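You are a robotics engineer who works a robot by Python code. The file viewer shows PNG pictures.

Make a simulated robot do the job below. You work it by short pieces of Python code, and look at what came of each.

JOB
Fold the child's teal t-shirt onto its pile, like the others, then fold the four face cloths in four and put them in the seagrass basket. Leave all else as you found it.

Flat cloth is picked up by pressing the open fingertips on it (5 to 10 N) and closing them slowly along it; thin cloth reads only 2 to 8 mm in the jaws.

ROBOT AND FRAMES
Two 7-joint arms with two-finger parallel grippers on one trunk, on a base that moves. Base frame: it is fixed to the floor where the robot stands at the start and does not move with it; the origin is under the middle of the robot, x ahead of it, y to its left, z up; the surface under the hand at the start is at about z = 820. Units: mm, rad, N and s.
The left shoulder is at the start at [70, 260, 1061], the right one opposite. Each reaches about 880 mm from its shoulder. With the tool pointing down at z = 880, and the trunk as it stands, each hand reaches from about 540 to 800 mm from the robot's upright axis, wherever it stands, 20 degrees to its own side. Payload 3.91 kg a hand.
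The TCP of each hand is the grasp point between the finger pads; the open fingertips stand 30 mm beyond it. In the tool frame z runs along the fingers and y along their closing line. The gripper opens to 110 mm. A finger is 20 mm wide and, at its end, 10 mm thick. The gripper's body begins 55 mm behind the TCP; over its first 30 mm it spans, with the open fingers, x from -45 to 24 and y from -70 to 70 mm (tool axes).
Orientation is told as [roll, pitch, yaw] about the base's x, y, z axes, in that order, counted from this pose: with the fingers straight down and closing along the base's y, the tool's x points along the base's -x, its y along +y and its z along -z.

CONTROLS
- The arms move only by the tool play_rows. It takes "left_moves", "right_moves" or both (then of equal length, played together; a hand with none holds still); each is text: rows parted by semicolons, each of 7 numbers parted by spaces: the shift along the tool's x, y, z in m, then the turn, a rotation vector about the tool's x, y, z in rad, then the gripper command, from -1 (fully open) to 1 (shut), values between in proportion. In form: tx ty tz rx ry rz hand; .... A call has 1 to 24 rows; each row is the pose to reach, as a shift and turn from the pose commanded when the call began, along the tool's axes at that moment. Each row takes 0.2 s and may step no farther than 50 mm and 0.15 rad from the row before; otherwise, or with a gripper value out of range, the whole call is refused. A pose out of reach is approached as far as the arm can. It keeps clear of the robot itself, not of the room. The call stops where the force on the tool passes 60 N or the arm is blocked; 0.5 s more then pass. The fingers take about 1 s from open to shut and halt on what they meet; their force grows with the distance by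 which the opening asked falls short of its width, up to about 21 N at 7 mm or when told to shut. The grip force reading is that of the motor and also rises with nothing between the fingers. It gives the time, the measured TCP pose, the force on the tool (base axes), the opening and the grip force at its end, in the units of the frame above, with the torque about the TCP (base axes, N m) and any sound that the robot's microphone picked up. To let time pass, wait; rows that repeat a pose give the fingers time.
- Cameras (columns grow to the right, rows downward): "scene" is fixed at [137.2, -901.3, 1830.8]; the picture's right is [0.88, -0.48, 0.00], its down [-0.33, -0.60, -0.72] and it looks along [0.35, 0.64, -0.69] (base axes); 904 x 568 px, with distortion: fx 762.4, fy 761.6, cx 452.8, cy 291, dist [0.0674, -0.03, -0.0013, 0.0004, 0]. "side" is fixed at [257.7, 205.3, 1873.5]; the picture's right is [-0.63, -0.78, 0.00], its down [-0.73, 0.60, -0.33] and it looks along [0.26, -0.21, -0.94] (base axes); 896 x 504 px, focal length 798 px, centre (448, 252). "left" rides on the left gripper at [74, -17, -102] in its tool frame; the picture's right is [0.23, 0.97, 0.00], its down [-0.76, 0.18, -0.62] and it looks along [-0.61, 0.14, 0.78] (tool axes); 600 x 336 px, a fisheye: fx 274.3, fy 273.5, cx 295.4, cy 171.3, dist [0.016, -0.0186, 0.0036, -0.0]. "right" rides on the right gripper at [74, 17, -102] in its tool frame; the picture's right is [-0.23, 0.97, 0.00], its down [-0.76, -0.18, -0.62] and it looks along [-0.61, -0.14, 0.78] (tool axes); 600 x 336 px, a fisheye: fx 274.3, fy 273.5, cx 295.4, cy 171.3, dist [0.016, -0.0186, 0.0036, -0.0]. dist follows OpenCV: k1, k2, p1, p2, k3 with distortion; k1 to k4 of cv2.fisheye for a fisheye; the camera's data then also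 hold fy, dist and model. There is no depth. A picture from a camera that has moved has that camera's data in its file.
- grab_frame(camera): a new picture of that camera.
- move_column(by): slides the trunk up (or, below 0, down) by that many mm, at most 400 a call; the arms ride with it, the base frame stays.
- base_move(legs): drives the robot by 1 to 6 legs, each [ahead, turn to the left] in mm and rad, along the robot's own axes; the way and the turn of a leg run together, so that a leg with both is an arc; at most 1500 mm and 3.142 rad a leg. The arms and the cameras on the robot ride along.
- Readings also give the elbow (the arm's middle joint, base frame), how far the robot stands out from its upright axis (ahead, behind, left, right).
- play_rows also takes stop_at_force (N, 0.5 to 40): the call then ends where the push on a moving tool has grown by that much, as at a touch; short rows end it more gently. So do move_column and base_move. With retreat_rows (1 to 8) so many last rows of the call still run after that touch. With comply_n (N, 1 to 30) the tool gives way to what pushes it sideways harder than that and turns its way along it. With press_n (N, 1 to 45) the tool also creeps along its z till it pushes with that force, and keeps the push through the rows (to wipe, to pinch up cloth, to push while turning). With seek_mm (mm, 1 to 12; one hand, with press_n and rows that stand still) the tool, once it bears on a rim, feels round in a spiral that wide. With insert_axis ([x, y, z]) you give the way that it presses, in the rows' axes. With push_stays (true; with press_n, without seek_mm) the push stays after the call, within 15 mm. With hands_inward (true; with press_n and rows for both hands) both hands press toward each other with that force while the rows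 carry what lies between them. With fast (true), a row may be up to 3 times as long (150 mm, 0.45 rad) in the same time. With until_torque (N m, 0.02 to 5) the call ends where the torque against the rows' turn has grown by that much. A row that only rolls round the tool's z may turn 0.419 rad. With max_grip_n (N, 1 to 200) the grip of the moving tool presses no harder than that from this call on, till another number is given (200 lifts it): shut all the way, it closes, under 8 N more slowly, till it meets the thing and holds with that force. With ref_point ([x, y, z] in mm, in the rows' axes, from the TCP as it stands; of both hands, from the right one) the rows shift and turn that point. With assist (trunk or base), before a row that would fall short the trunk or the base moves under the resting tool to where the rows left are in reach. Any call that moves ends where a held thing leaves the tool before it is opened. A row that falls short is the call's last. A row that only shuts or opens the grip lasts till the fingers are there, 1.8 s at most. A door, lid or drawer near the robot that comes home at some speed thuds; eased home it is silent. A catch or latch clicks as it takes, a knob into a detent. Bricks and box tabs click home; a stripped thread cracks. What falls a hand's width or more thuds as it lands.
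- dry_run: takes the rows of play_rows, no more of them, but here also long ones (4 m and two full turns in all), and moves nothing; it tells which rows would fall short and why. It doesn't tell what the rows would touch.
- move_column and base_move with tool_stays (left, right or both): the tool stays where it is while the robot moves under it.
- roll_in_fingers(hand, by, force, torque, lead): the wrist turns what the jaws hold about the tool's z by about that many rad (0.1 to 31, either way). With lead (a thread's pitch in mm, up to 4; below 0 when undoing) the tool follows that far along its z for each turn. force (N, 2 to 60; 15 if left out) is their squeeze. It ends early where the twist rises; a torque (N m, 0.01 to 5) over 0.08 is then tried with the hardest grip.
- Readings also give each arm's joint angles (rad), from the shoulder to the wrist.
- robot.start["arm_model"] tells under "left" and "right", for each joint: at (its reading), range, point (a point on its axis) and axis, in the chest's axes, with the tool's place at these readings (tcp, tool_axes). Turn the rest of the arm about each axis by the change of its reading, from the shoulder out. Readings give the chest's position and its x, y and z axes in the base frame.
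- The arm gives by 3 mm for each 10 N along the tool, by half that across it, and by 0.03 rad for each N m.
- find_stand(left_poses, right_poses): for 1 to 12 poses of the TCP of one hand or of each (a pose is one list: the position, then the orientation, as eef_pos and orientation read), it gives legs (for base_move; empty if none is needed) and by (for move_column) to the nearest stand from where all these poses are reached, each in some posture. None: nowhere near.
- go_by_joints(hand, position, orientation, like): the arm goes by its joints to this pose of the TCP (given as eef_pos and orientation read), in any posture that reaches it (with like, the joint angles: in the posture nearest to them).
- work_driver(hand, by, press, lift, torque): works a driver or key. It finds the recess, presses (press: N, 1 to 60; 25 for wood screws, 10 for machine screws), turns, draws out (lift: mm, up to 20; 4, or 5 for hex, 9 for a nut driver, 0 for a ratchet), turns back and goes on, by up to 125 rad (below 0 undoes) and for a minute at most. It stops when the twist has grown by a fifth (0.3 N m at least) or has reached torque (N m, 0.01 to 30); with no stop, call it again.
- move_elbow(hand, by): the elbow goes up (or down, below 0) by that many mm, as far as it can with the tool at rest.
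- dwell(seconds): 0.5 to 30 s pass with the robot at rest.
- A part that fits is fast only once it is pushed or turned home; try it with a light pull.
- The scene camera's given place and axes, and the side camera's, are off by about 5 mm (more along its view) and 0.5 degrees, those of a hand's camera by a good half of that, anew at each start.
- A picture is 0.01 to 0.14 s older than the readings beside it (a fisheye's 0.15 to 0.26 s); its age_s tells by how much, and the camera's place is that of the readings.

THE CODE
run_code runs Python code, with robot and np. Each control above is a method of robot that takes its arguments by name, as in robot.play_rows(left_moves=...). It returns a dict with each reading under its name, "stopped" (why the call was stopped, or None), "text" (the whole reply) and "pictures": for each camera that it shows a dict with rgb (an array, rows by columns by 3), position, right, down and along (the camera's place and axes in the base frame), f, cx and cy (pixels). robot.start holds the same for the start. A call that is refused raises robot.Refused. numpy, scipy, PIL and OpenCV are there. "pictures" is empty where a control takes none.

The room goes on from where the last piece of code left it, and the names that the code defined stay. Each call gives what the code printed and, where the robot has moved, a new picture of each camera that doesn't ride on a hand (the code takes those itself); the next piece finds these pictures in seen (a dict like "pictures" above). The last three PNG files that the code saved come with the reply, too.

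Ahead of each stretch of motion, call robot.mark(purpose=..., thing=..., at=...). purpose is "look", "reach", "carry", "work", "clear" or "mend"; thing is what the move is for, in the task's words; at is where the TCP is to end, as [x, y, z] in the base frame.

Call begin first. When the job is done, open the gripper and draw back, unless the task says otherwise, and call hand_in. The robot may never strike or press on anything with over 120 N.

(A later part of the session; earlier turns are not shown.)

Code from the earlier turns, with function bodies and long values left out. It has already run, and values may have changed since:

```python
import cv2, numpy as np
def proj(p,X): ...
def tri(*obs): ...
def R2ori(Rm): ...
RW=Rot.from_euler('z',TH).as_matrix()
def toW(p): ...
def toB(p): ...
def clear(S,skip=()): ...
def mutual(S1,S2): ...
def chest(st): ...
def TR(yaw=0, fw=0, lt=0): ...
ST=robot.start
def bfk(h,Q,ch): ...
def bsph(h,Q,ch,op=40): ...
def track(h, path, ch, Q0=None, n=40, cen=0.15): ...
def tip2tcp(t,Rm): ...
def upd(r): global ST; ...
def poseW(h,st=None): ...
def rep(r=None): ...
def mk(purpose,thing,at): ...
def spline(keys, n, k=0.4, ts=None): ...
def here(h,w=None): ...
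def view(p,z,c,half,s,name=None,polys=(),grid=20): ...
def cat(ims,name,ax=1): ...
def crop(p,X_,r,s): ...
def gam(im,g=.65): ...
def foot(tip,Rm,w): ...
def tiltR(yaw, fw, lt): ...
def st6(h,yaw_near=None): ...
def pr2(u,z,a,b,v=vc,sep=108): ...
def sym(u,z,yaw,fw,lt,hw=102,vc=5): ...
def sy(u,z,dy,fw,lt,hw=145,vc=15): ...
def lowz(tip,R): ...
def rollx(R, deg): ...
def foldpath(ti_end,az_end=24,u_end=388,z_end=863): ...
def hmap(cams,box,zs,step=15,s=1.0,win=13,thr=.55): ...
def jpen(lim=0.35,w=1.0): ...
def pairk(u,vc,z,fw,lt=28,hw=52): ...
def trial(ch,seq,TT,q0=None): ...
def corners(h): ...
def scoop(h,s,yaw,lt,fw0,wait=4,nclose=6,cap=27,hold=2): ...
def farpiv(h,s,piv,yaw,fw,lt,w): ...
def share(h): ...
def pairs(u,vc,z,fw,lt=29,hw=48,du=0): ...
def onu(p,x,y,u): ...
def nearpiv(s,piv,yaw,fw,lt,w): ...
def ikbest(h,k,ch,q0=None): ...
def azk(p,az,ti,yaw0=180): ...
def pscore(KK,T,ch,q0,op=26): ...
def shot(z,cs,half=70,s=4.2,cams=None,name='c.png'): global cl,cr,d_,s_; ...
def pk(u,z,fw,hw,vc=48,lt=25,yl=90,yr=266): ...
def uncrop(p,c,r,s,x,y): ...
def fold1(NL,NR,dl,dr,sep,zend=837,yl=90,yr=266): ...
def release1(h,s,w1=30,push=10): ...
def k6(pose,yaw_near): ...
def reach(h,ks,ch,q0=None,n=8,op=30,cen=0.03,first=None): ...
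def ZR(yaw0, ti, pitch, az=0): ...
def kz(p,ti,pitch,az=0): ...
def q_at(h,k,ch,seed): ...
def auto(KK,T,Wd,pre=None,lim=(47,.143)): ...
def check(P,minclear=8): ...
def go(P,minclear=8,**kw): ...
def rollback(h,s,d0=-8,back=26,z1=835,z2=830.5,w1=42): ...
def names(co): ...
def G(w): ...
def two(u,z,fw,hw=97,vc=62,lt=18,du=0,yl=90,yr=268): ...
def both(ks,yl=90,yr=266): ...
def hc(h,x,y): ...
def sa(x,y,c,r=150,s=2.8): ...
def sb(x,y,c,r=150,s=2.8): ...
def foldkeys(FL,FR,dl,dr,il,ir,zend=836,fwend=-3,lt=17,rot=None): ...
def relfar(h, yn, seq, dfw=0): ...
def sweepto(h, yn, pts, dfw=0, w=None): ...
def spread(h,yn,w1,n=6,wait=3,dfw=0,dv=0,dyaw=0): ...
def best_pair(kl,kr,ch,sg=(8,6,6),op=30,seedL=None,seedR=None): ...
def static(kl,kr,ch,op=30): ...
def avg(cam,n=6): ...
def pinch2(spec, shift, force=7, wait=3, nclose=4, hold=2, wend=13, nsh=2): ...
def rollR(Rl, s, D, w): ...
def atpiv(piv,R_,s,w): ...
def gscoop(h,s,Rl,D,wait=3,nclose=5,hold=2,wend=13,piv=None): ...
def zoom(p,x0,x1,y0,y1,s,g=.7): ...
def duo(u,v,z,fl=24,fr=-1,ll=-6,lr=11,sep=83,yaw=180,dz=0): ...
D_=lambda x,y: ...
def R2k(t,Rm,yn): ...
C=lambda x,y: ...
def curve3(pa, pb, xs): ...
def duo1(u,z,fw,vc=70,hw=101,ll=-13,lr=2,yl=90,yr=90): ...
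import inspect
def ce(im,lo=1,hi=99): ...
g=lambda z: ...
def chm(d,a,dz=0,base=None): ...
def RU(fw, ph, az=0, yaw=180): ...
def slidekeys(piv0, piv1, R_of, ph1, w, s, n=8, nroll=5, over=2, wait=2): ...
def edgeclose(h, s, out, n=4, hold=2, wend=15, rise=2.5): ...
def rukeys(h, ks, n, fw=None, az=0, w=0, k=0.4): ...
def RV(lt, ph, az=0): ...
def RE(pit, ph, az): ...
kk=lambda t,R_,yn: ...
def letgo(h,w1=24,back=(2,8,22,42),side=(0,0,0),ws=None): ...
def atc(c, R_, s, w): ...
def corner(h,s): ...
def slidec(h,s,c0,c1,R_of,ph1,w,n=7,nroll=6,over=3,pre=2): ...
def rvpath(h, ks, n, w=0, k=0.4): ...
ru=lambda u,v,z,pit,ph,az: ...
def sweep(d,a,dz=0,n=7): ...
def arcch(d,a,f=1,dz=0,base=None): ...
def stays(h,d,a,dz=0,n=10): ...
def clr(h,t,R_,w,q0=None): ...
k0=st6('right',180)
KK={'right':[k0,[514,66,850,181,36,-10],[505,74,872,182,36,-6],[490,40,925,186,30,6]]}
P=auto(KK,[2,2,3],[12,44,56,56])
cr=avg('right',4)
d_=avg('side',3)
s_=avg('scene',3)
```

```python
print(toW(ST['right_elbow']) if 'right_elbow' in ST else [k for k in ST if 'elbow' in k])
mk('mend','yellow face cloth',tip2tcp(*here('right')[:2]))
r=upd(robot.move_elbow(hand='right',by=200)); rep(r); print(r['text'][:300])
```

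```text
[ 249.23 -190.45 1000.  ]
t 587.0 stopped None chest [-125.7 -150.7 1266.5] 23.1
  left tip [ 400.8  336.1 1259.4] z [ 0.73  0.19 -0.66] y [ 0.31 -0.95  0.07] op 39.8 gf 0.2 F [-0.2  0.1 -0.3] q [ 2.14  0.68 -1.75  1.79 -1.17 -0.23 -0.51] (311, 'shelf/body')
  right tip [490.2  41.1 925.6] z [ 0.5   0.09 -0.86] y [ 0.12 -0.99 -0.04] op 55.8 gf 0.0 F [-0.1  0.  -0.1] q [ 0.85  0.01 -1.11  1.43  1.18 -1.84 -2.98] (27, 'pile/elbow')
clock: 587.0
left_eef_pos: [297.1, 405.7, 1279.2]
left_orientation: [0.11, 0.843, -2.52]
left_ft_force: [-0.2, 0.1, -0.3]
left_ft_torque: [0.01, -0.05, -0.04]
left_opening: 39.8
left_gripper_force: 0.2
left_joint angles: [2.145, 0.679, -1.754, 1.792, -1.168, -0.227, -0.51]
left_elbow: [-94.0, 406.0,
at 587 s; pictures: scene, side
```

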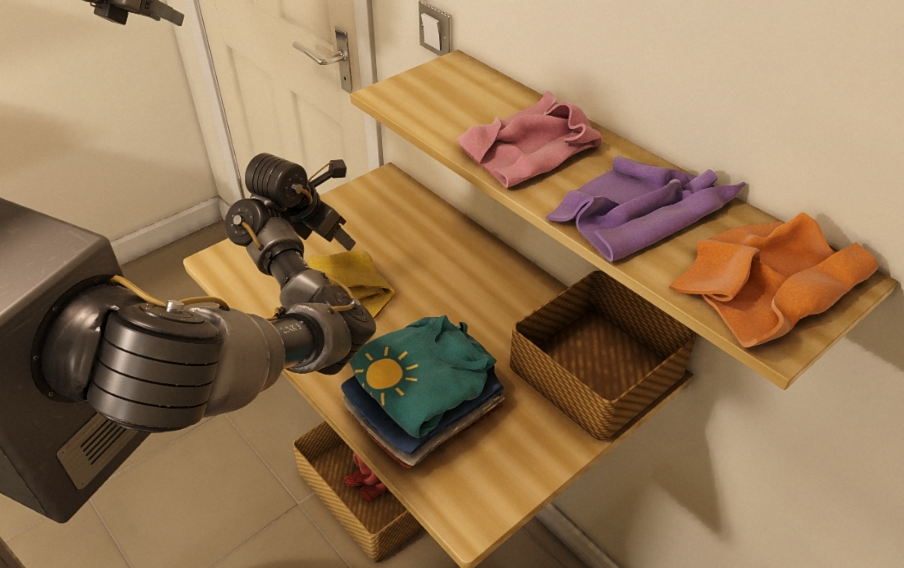

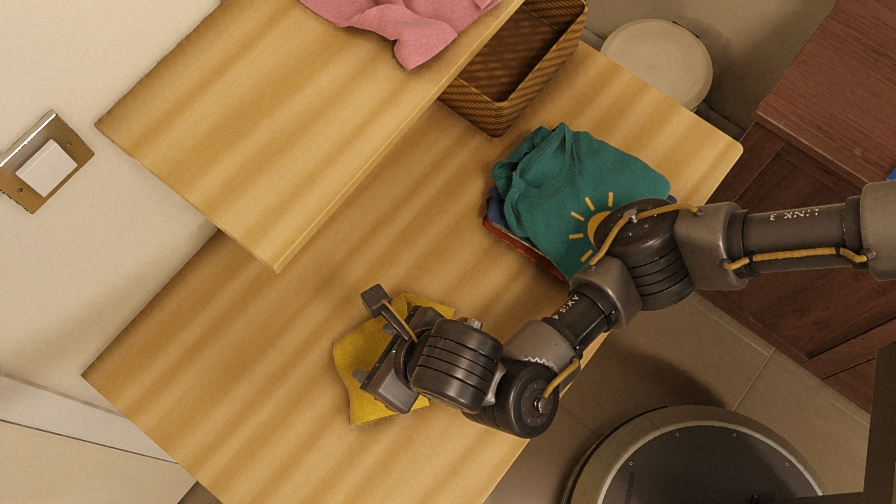

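```python
def jsim(h,q1,op=50,n=20):
    q0=np.array(ST[h+'_joint angles']); Q=q0+np.linspace(0,1,n+1)[:,None]*(np.array(q1)-q0); S=bsph(h,Q,chest(ST),op)
    pts,axs,p,Rm=bfk(h,Q,chest(ST)); o='left' if h=='right' else 'right'; So=bsph(o,np.array(ST[o+'_joint angles'])[None],chest(ST),50)[0]
    for i in range(0,n+1,2): print(i,(p[i]+30*Rm[i,:,2]).round(),Rm[i,:,2].round(2),clear(S[i]),mutual(S[i],So))
kt=[465,-65,950,200,16,10]
qg=q_at('right',kt,chest(ST),np.array([1.85,0.45,-2.15,1.9,-0.9,-0.3,0.1])); print(qg.round(2))
jsim('right',qg)
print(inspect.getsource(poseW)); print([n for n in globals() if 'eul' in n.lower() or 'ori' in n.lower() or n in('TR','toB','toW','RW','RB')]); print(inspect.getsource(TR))
```

```text
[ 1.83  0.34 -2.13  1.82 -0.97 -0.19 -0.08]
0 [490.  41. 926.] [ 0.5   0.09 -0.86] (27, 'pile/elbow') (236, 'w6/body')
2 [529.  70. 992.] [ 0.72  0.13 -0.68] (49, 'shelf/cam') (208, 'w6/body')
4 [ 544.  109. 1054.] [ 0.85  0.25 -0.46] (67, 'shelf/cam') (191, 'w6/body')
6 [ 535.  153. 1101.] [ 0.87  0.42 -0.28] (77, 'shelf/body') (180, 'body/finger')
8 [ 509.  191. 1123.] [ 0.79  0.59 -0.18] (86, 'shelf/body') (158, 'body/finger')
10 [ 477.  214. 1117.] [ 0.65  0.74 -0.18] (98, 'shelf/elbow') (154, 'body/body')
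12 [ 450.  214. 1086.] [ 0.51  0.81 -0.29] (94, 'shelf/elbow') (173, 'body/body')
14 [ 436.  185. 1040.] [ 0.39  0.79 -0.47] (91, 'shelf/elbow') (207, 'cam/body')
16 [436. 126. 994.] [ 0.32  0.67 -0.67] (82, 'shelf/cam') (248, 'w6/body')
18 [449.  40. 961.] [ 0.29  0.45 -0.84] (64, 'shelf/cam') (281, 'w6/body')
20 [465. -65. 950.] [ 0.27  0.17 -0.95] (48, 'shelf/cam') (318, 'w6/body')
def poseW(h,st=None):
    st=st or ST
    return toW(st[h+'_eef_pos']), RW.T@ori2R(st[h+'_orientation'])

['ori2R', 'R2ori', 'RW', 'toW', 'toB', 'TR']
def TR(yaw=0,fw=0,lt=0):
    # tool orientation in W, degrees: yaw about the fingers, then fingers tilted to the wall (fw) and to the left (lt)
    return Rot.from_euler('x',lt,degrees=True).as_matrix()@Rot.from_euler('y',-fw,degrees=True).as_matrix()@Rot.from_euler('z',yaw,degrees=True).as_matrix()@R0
at 587 s; pictures: none, as the robot has not moved
```

```python
def byjoints(h,q):
    pts,axs,p,Rm=bfk(h,np.array(q)[None],chest(ST))
    return upd(robot.go_by_joints(hand=h,position=[float(x) for x in toB(p[0])],orientation=[float(x) for x in R2ori(RW@Rm[0])],like=[float(x) for x in q]))
q0=np.array(ST['right_joint angles'])
print(np.round(R2ori(RW@poseW('right')[1]),3),ST['right_orientation'])
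mk('mend','yellow face cloth',tip2tcp(np.array(kt[:3],float),tiltR(*kt[3:])))
r=byjoints('right',(q0+qg)/2); rep(r)
if r['stopped'] is None and np.abs(np.array(ST['right_joint angles'])-(q0+qg)/2).max()<.25:
    r=byjoints('right',qg); rep(r)
cr=avg('right',4); d_=avg('side',3); s_=avg('scene',3)
cat([gam(view(cr,836,(480,10),120,3.2),.8),view(d_,836,(480,10),120,3.2)],'a.png')
cat([zoom(cr,50,550,0,336,2,.7),gam(crop(s_,(480,10,840),90,3.8),.7)],'b.png')
```

```text
[-0.04  0.53 -2.83] [-0.044, 0.531, -2.826]
t 589.1 stopped None chest [-125.8 -151.2 1266.4] 23.1
  left tip [ 400.7  335.5 1259.7] z [ 0.73  0.19 -0.66] y [ 0.31 -0.95  0.07] op 39.8 gf 0.1 F [-0.1  0.  -0.4] q [ 2.14  0.68 -1.75  1.79 -1.17 -0.23 -0.51] (311, 'shelf/body')
  right tip [ 476.9  214.6 1116.6] z [ 0.66  0.73 -0.18] y [ 0.71 -0.68 -0.18] op 55.8 gf 0.0 F [ 0.8  0.  -0.7] q [ 1.34  0.17 -1.63  1.62  0.12 -1.02 -1.54] (98, 'shelf/elbow')
t 591.4 stopped None chest [-125.7 -151.  1266.1] 23.1
  left tip [ 400.9  335.9 1259.3] z [ 0.73  0.19 -0.66] y [ 0.31 -0.95  0.07] op 39.8 gf 0.0 F [-0.   0.3  0.1] q [ 2.14  0.68 -1.75  1.79 -1.17 -0.22 -0.51] (311, 'shelf/body')
  right tip [465.4 -65.5 949.6] z [ 0.27  0.17 -0.95] y [ 0.35 -0.93 -0.06] op 55.8 gf 0.1 F [ 0.   0.1 -0.1] q [ 1.81  0.36 -2.09  1.82 -1.01 -0.2  -0.09] (48, 'shelf/cam')
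at 591 s; pictures: scene, side, a.png, b.png
```

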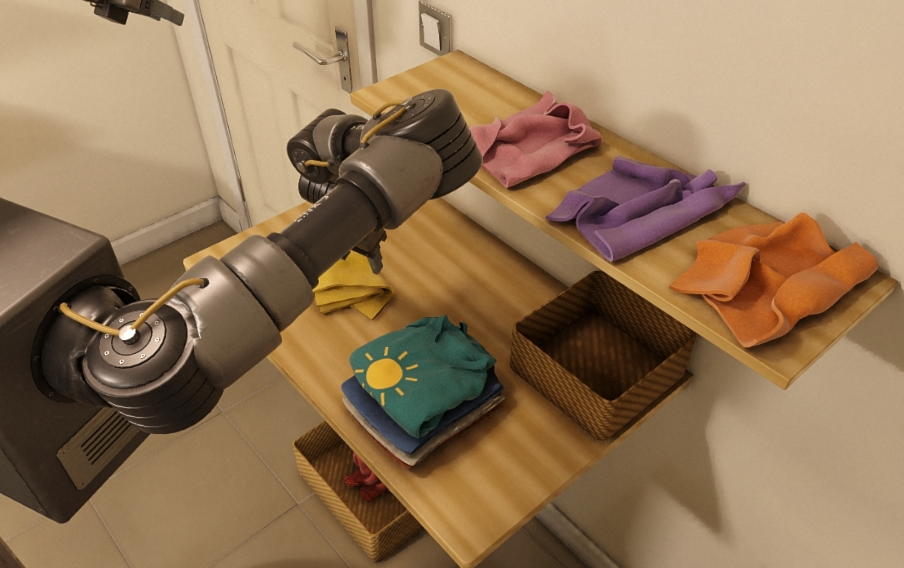

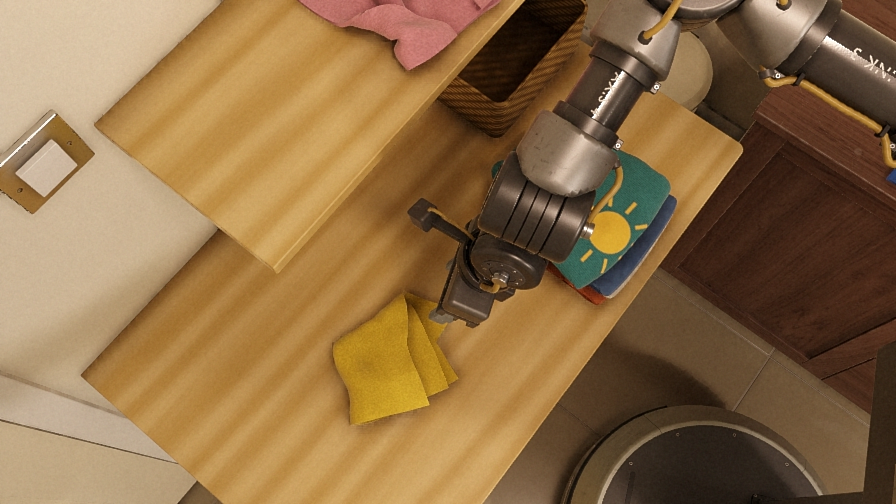

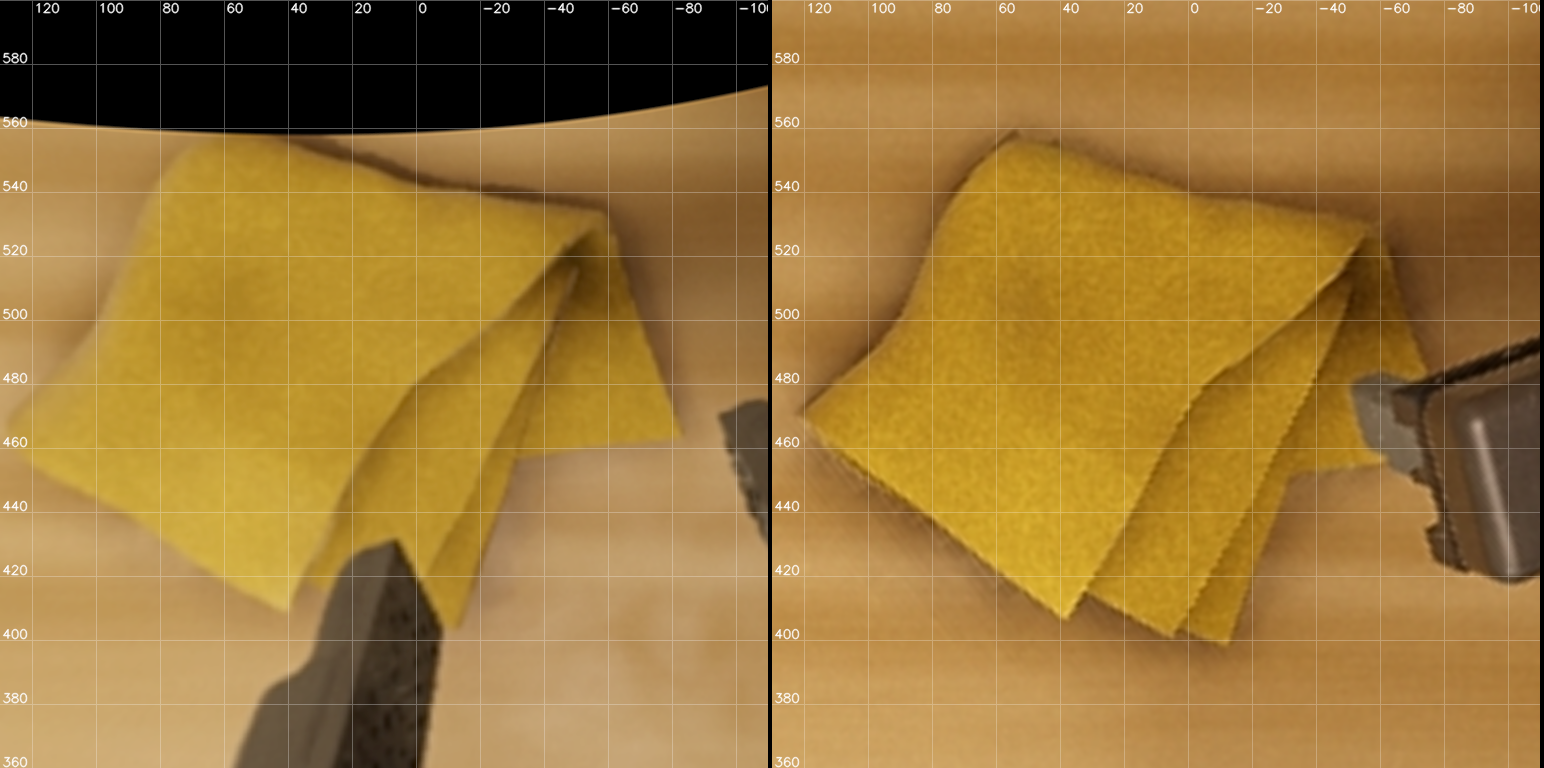

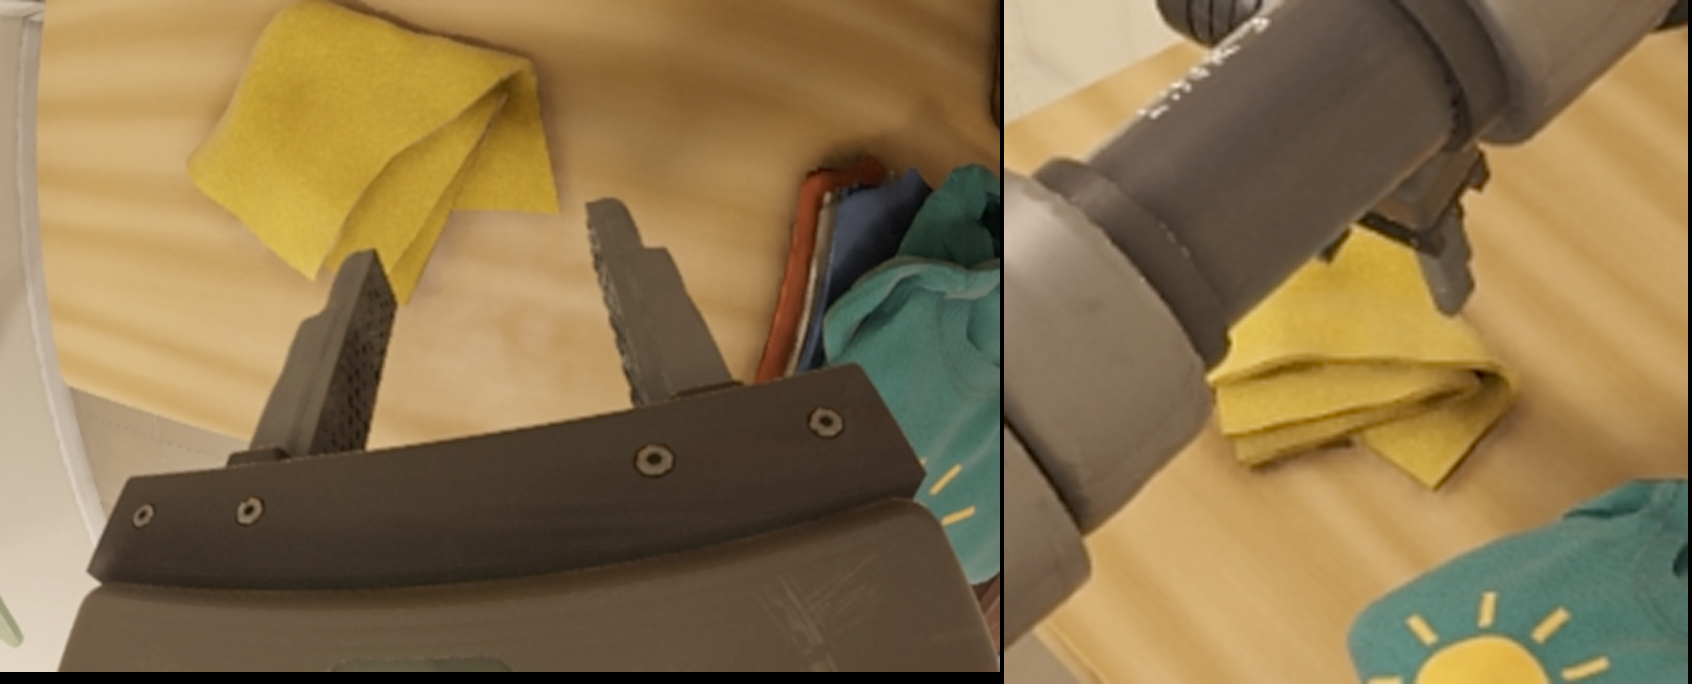

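```python
cr=avg('right',8); s_=avg('scene',8); d_=avg('side',6)
S=lambda x,y:uncrop(s_,(480,10,840),90,3.8,x-1004,y)
C=lambda x,y:(cr,50+(x+.5)/2-.5,(y+.5)/2-.5)
def ov(p,z,c,half,s,x,y):
    X=np.array([c[0]+half-y/s,c[1]+half-x/s,z]); return (p,*proj(p,X)[0])
print('L4',tri(S(1437,488),C(558,212)))
print('L1',tri(S(1211,381),C(316,279),ov(d_,836,(480,10),120,3.2,1067-772,619)))
print('L2',tri(S(1224,434),ov(d_,836,(480,10),120,3.2,1173-772,638)))
print('L3',tri(S(1240,463),C(407,304),ov(d_,836,(480,10),120,3.2,1227-772,644)))
print('spineR',tri(S(1505,362),C(528,62),ov(d_,836,(480,10),120,3.2,1373-772,225)))
print('tube end',tri(C(188,165),ov(d_,836,(480,10),120,3.2,803-772,413)))
cat([zoom(s_,305,405,255,330,9,.7),zoom(cr,170,350,20,170,4.5,.8)],'a.png')
```

```text
L4 (array([462.3, -82.8, 822.2]), [0.5, 0.5])
L1 (array([410.7,  36.8, 838. ]), [4.6, 0.8, 4.4])
L2 (array([401. ,   4.3, 833.7]), [0.1, 0.1])
L3 (array([399.9, -12.1, 827.2]), [1.2, 1.5, 1.5])
spineR (array([528.8, -56.7, 845.2]), [2.1, 3.3, 1.2])
tube end (array([468.6, 120.1, 844.1]), [1.1, 1.1])
at 591 s; pictures: a.png
```

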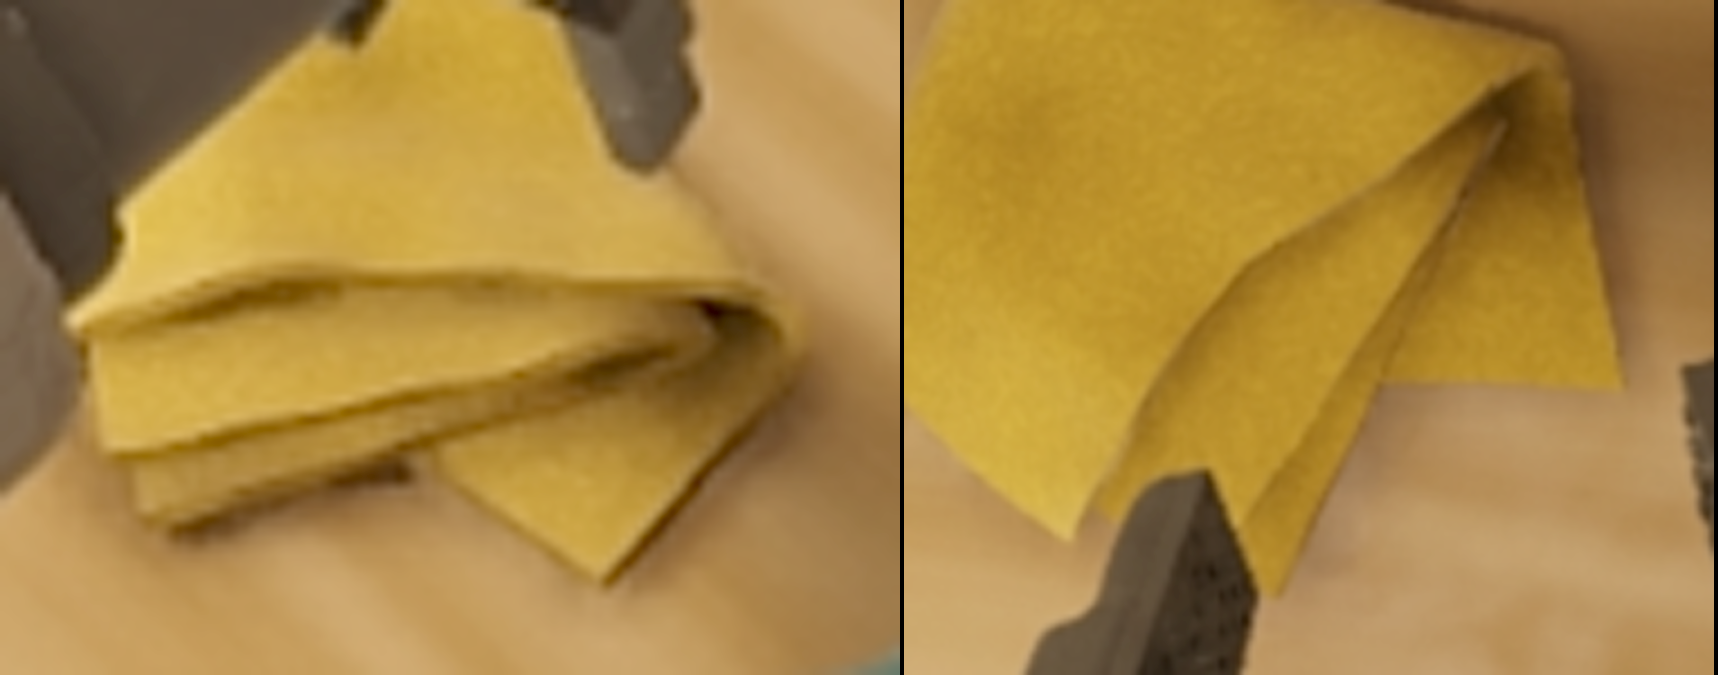

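```python
def pair(pl,pr,op=(30,30),ch=None,ql=None,qr=None):
    ch=chest(ST) if ch is None else ch; S={}
    for h,p,o,q in (('left',pl,op[0],ql),('right',pr,op[1],qr)):
        path=spline([here(h),(np.array(p[0],float),p[1],o)],14); Qs,M,Cl,E=track(h,[(tip2tcp(a,b),b) for a,b,_ in path],ch,Q0=ST[h+'_joint angles'] if q is None else q,cen=.03)
        S[h]=bsph(h,Qs[0,-1:],ch,o)[0]; print('  ',h,'m',M[0,-1].round(2),'e',E[0,-1].round(1),clear(S[h]),Qs[0,-1].round(2))
    print('   mutual',mutual(S['left'],S['right']))
print('both down'); pair(([427,32,838],RU(13,0,-29)),([478,-68,826],RU(10,0,20)))
print('right holds, tilted'); pair(([427,32,838],RU(13,0,-29)),([484,-62,836],RU(10,28,30)))
print('right holds, lifted'); pair(([427,32,838],RU(13,0,-29)),([500,-105,860],RU(10,28,40)))
print('left holds'); pair(([455,70,915],RU(20,-10,-55)),([478,-68,826],RU(10,0,20)))
```

```text
both down
   left m 0.3 e 0.0 (75, 'counter/finger') [ 1.51 -0.11 -2.05  1.16 -0.9   0.03 -1.15]
   right m 0.41 e 0.0 (38, 'pile/body') [ 1.56  0.25 -2.15  1.46 -0.94 -0.11 -0.3 ]
   mutual (8, 'body/body')
right holds, tilted
   left m 0.3 e 0.0 (75, 'counter/finger') [ 1.51 -0.11 -2.05  1.16 -0.9   0.03 -1.15]
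   right m 0.51 e 0.0 (4, 'pile/body') [ 1.47  0.54 -2.05  1.44 -0.55  0.19 -0.7 ]
   mutual (62, 'cam/body')
right holds, lifted
   left m 0.3 e 0.0 (75, 'counter/finger') [ 1.51 -0.11 -2.05  1.16 -0.9   0.03 -1.15]
   right m 0.47 e 0.0 (-22, 'pile/body') [ 1.53  0.6  -2.09  1.39 -0.61  0.38 -0.91]
   mutual (100, 'cam/body')
left holds
   left m 0.36 e 0.0 (78, 'shelf/cam') [ 1.61 -0.04 -2.1   0.94 -0.82  0.59 -1.71]
   right m 0.41 e 0.0 (38, 'pile/body') [ 1.56  0.25 -2.15  1.46 -0.94 -0.11 -0.3 ]
   mutual (73, 'finger/body')
at 591 s; pictures: none, as the robot has not moved
```

```python
RL=RU(13,0,-29); WL=30
tl=np.array([427,32,860.])
kl=[st6('left',200),[400,200,1080,175,28,0],list(R2k(tl+[-6,20,50],RL,150)),list(R2k(tl,RL,150))]
kr=[st6('right',200),[468,-95,960,200,16,16],[470,-110,965,200,16,18],[470,-110,965,200,16,18]]
P=auto({'left':kl,'right':kr},[6,6,3],{'left':[40,34,WL,WL],'right':[56,40,30,30]})
mk('mend','yellow face cloth',tip2tcp(tl,RL))
r=go(P)
cl=avg('left',6); cr=avg('right',6); d_=avg('side',3)
pol=foot(*here('left'))
cat([gam(view(cl,841,(440,20),70,5.5,polys=pol),.8),gam(view(cr,841,(440,20),70,5.5,polys=pol),.8)],'a.png')
cat([zoom(cl,150,480,0,260,2.8,.8),gam(crop(cr,(430,25,840),60,6),.8)],'b.png')
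```

```text
left 15 rows (np.float64(42.0), np.float64(0.109)) margin 0.3 clear 9 (85, 'shelf/cam') err 0.0 jump 0.1 endq [ 1.55 -0.1  -2.04  1.21 -0.91  0.05 -1.12]
  right 15 rows (np.float64(6.9), np.float64(0.022)) margin 0.48 clear 14 (36, 'shelf/cam') err 0.0 jump 0.04 endq [ 1.81  0.6  -2.06  1.97 -0.91 -0.27 -0.21]
  mutual (70, 'w6/body')
t 594.8 stopped None chest [-125.6 -151.3 1266.4] 23.1
  left tip [427.2  31.2 860.3] z [ 0.2  -0.11 -0.97] y [-0.49 -0.87  0.  ] op 30.8 gf 0.0 F [0.1 0.7 0.3] q [ 1.54 -0.09 -2.01  1.2  -0.94  0.03 -1.14] (97, 'counter/finger')
  right tip [ 469.9 -109.5  965.6] z [ 0.26  0.3  -0.92] y [ 0.37 -0.91 -0.19] op 30.3 gf 0.0 F [ 0.   0.1 -0.2] q [ 1.82  0.6  -2.07  1.97 -0.9  -0.26 -0.22] (35, 'shelf/cam')
at 595 s; pictures: scene, side, a.png, b.png
```

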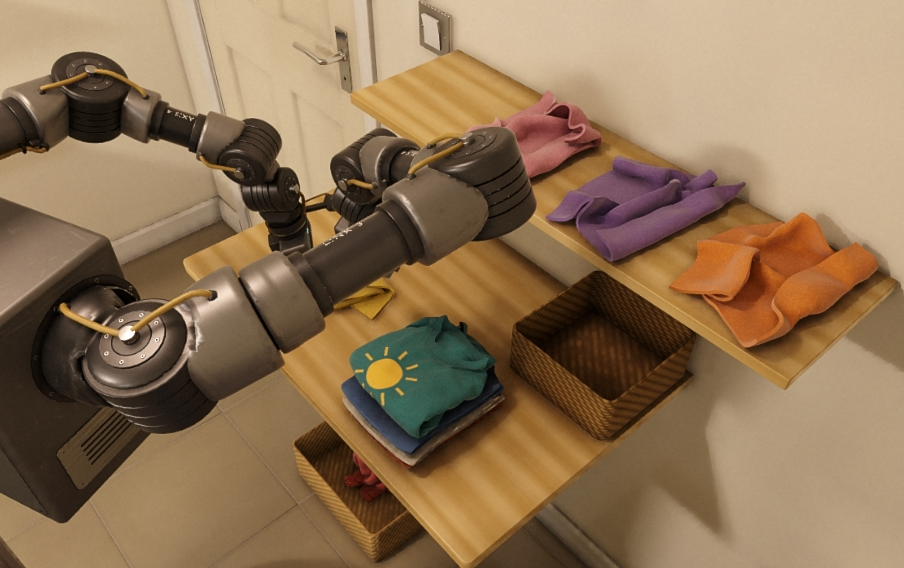

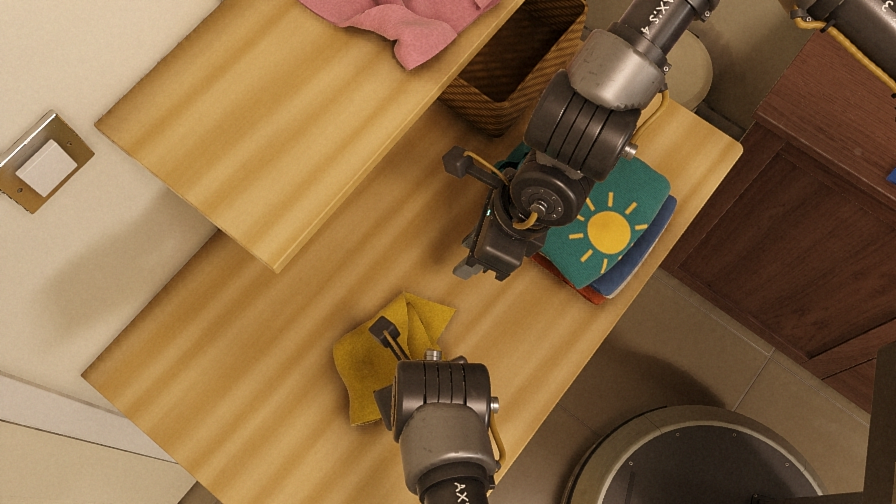

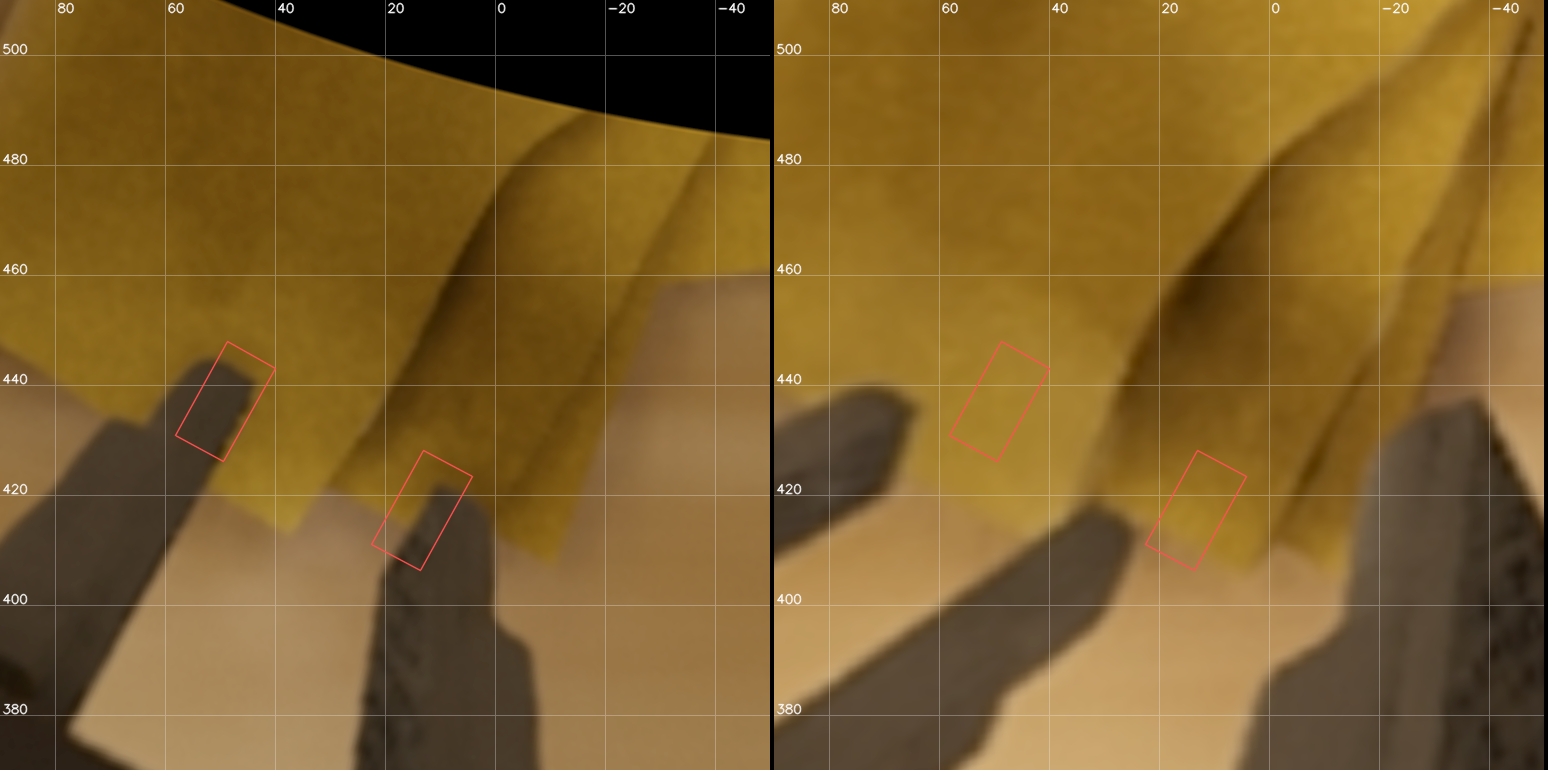

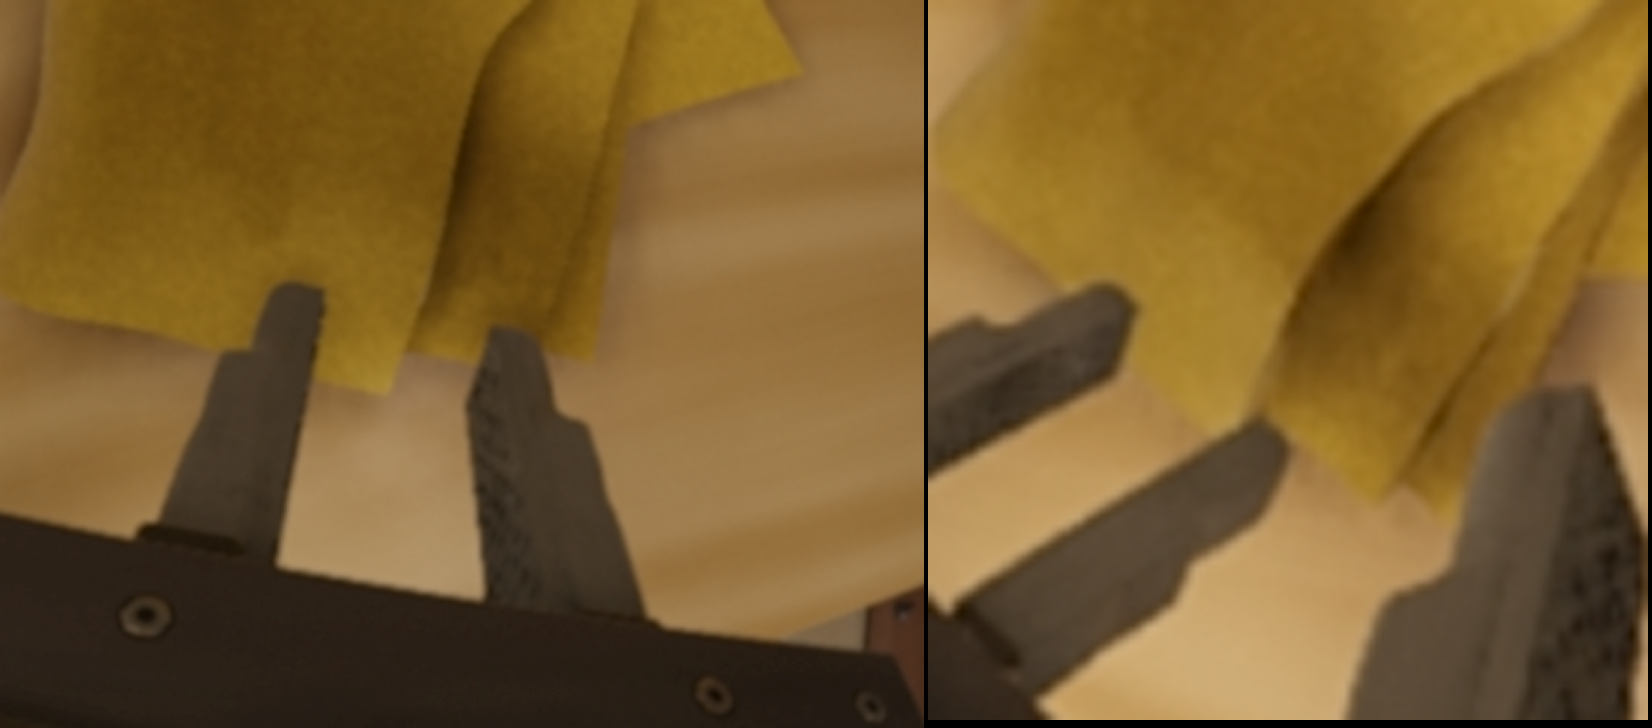

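```python
RL=RU(13,-4,-29); c=np.array([430,47,835.5])
p=spline([here('left'),(atc(c,RL,-1,WL),RL,WL)],3)
r=go({'left':p})
print(corner('left',-1).round(1),corner('left',+1).round(1))
cl=avg('left',6); cr=avg('right',6)
cat([zoom(cl,200,420,40,220,4,.8),gam(crop(cr,(430,25,840),45,8),.8)],'b.png')
```

```text
left 3 rows (np.float64(8.7), np.float64(0.027)) margin 0.3 clear 2 (74, 'counter/finger') err 0.0 jump 0.04 endq [ 1.48 -0.1  -2.02  1.09 -0.9   0.1  -1.21]
  mutual (73, 'w6/body')
t 595.9 stopped None chest [-125.8 -151.3 1266.4] 23.1
  left tip [431.7  29.3 839.3] z [ 0.17 -0.17 -0.97] y [-0.48 -0.87  0.07] op 30.8 gf 0.5 F [0.2 0.9 1. ] q [ 1.48 -0.1  -2.02  1.1  -0.9   0.1  -1.21] (75, 'counter/finger')
  right tip [ 469.6 -109.5  965.7] z [ 0.26  0.3  -0.92] y [ 0.37 -0.91 -0.19] op 30.3 gf 0.0 F [ 0.   0.1 -0.2] q [ 1.82  0.6  -2.07  1.97 -0.9  -0.26 -0.22] (35, 'shelf/cam')
[430.6  47.3 835.9] [415.7  20.4 838. ]
at 596 s; pictures: scene, side, b.png
```

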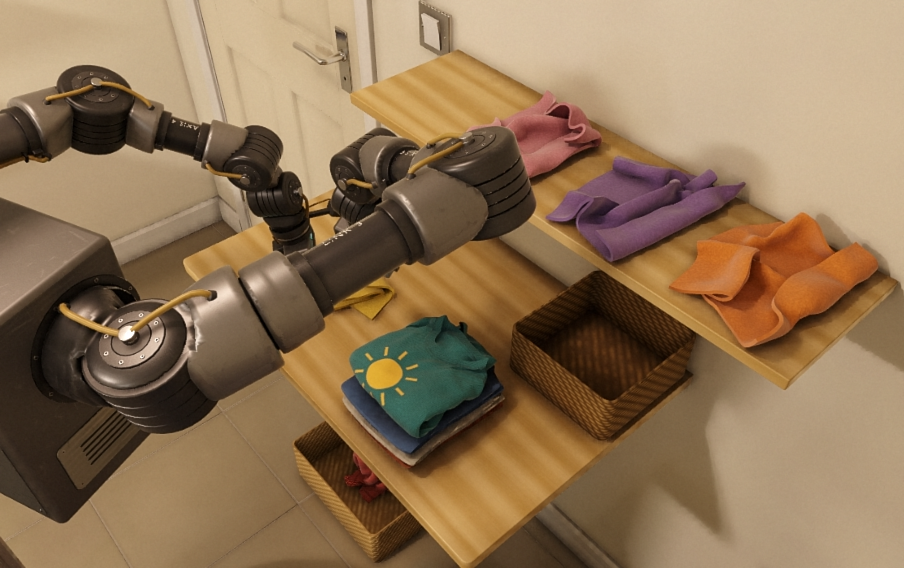

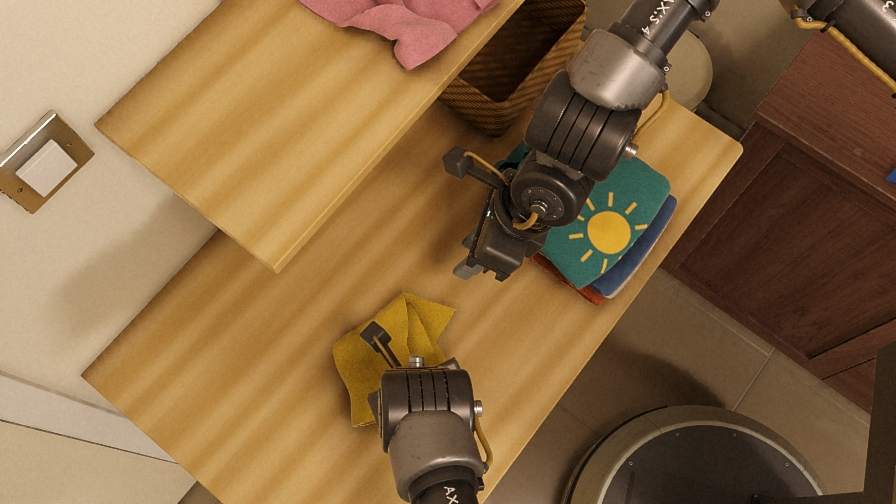

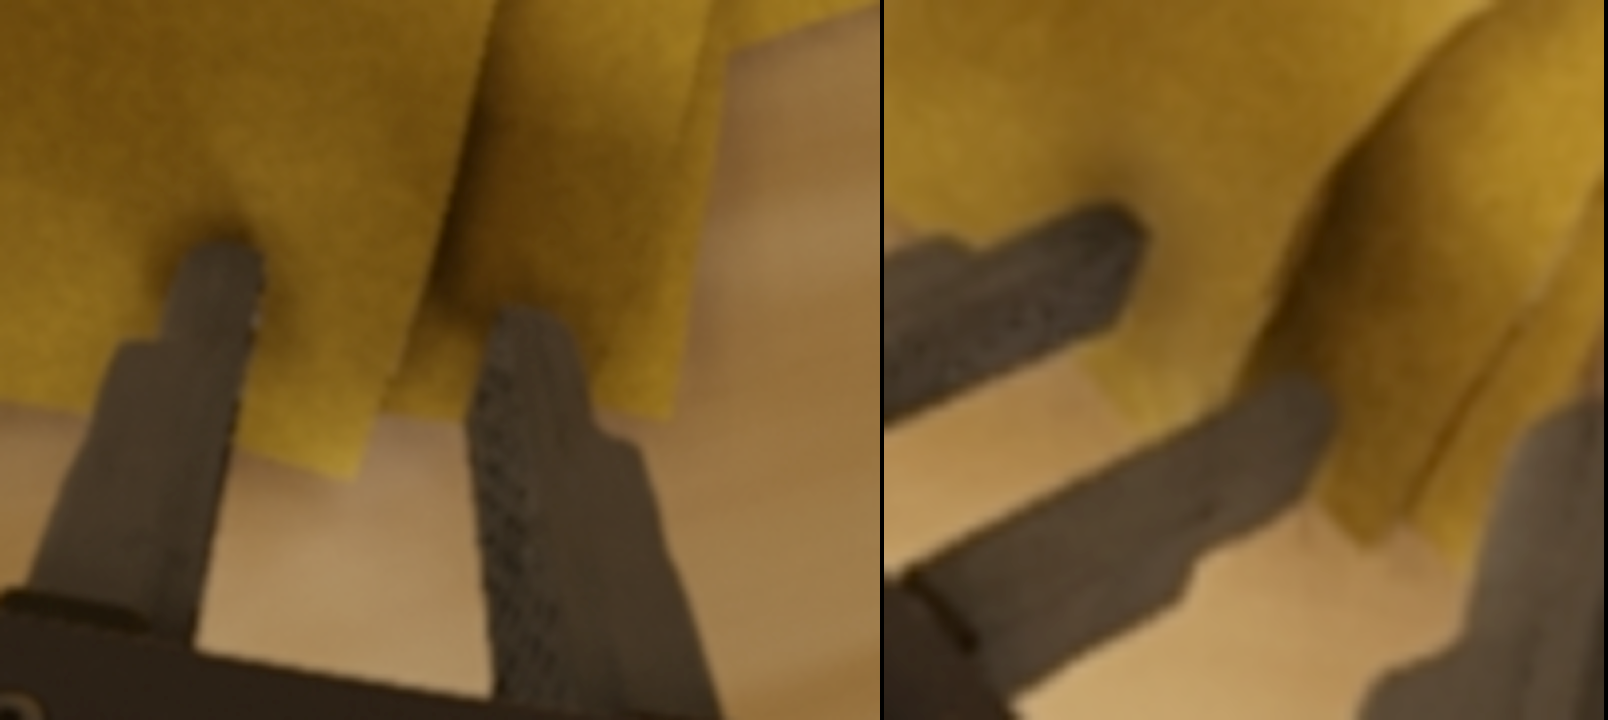

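```python
def flatclose(h,s,pit,az,c,D,n=4,hold=2,wend=13,pre=1):
    # finger s keeps its low inner corner at c; the other finger's stays D higher
    w0=ST[h+'_opening']; p=[]
    for w in [w0]*pre+list(np.linspace(w0,wend,n+1)[1:]):
        R_=RU(pit,s*np.degrees(np.arcsin(np.clip(D/max(w,16),-.6,.6))),az); p.append((atc(c,R_,s,w),R_,w))
    return p+[(atc(c,R_,s,7),R_,0)]*(1+hold)
p=flatclose('left',-1,13,-29,[430.6,47.3,834.3],2.5)
r=go({'left':p})
cl=avg('left',4); cr=avg('right',4)
cat([zoom(cl,200,420,40,220,4,.8),gam(crop(cr,(430,25,840),45,8),.8)],'b.png')
```

```text
left 8 rows (np.float64(3.2), np.float64(0.029)) margin 0.3 clear 5 (70, 'counter/finger') err 0.0 jump 0.04 endq [ 1.46 -0.08 -2.01  0.99 -0.89  0.23 -1.29]
  mutual (83, 'w6/body')
t 597.6 stopped None chest [-125.9 -151.6 1266.4] 23.1
  left tip [437.3  39.4 837.3] z [ 0.12 -0.24 -0.96] y [-0.48 -0.86  0.15] op 4.0 gf 2.6 F [0.  0.2 2.2] q [ 1.47 -0.09 -2.02  1.   -0.88  0.24 -1.28] (72, 'counter/finger')
  right tip [ 469.8 -109.9  965.5] z [ 0.26  0.3  -0.92] y [ 0.37 -0.91 -0.19] op 30.3 gf 0.1 F [ 0.1  0.1 -0.2] q [ 1.82  0.6  -2.07  1.97 -0.89 -0.26 -0.22] (35, 'shelf/cam')
at 598 s; pictures: scene, side, b.png
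```

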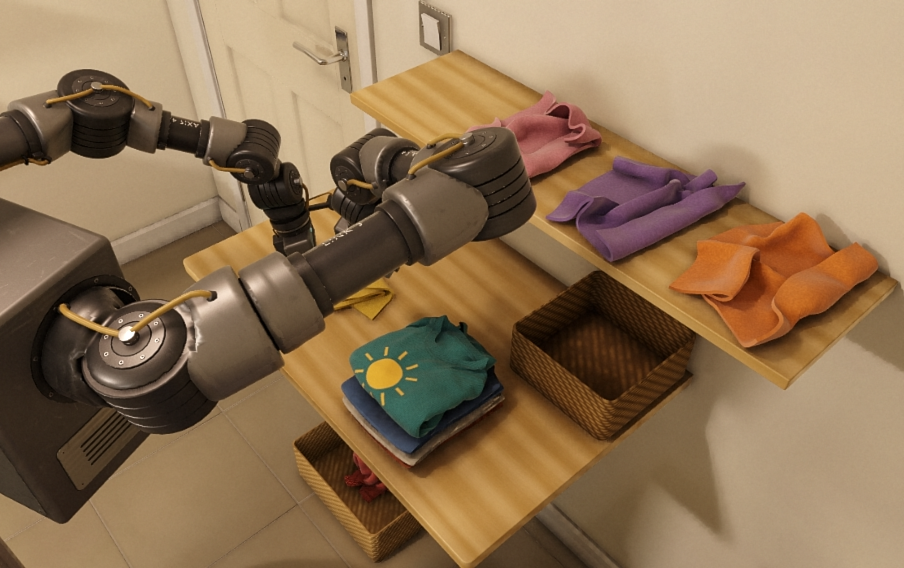

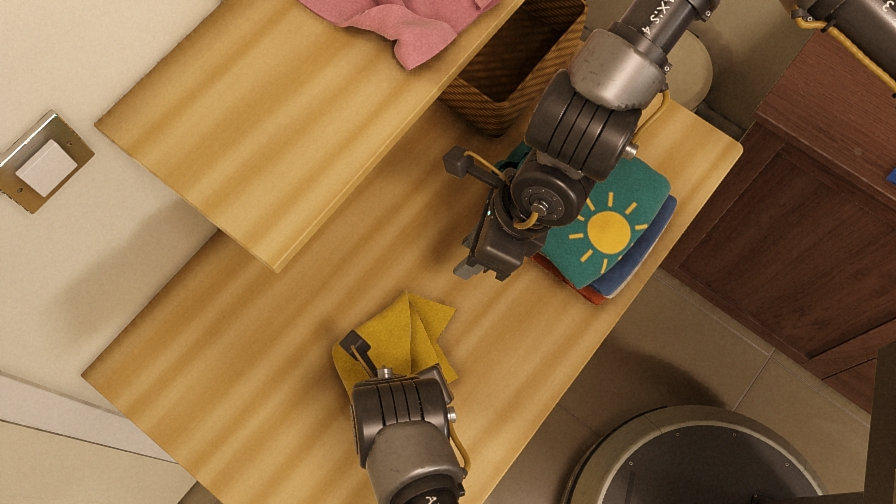

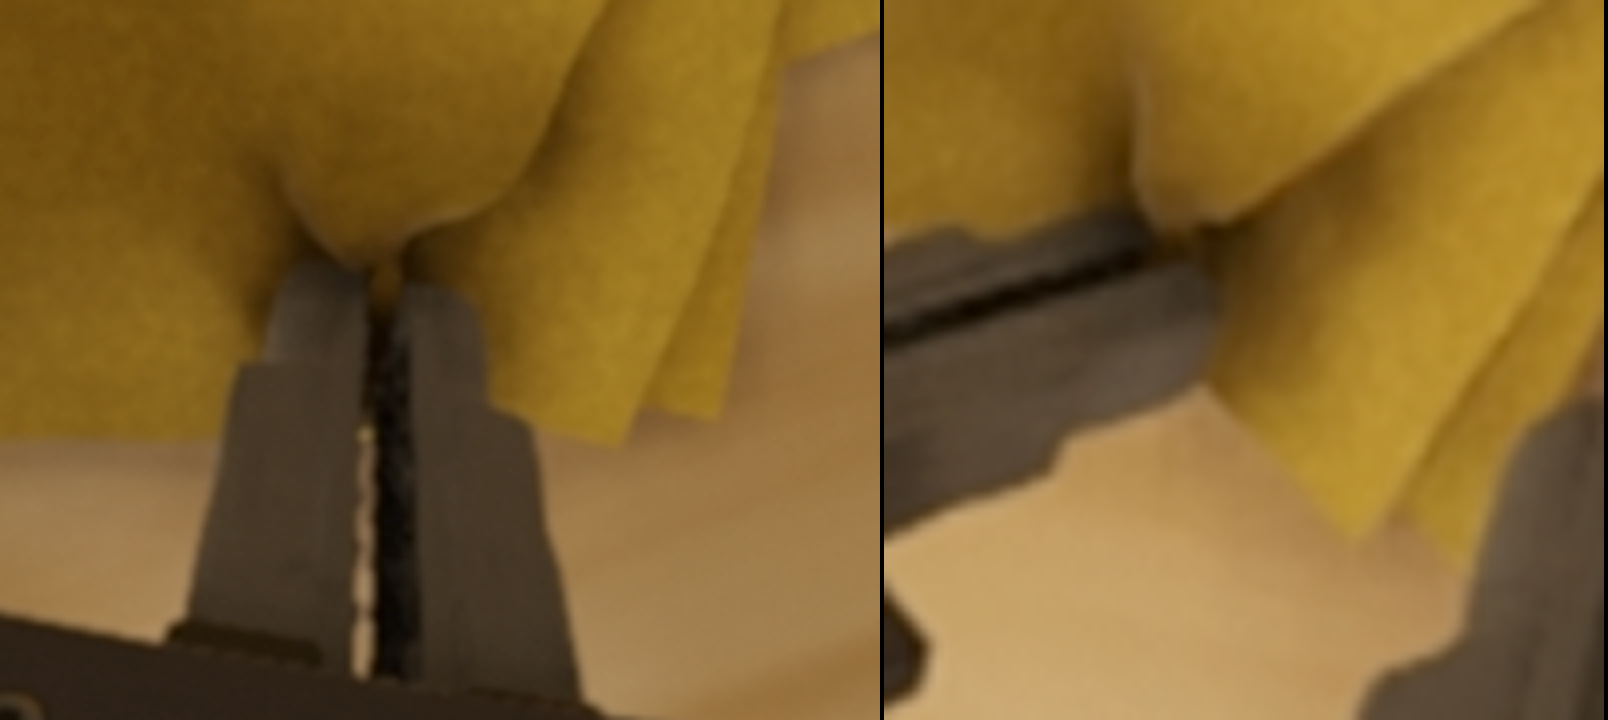

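```python
p=[here('left',0)]+rvpath('left',[(440,48,868,15,-9,-36),(452,70,912,20,-10,-52)],5)
r=go({'left':p})
cl=avg('left',4); cr=avg('right',4)
cat([zoom(cl,150,450,20,240,3.2,.8),zoom(cr,60,400,0,220,3,.8)],'b.png')
```

```text
left 6 rows (np.float64(20.5), np.float64(0.095)) margin 0.32 clear 5 (82, 'shelf/cam') err 0.0 jump 0.09 endq [ 1.6  -0.01 -2.06  0.99 -0.83  0.52 -1.66]
  mutual (108, 'w6/body')
t 599.3 stopped None chest [-125.5 -151.6 1266.3] 23.1
  left tip [453.3  70.6 912.5] z [ 0.08 -0.37 -0.93] y [-0.77 -0.61  0.17] op 4.0 gf 3.3 F [0.6 0.9 0.1] q [ 1.61 -0.01 -2.07  0.99 -0.82  0.53 -1.66] (81, 'shelf/cam')
  right tip [ 470.1 -109.9  965.3] z [ 0.26  0.3  -0.92] y [ 0.37 -0.91 -0.19] op 30.3 gf 0.0 F [ 0.1 -0.  -0.1] q [ 1.82  0.6  -2.07  1.97 -0.9  -0.26 -0.22] (34, 'shelf/cam')
at 599 s; pictures: scene, side, b.png
```

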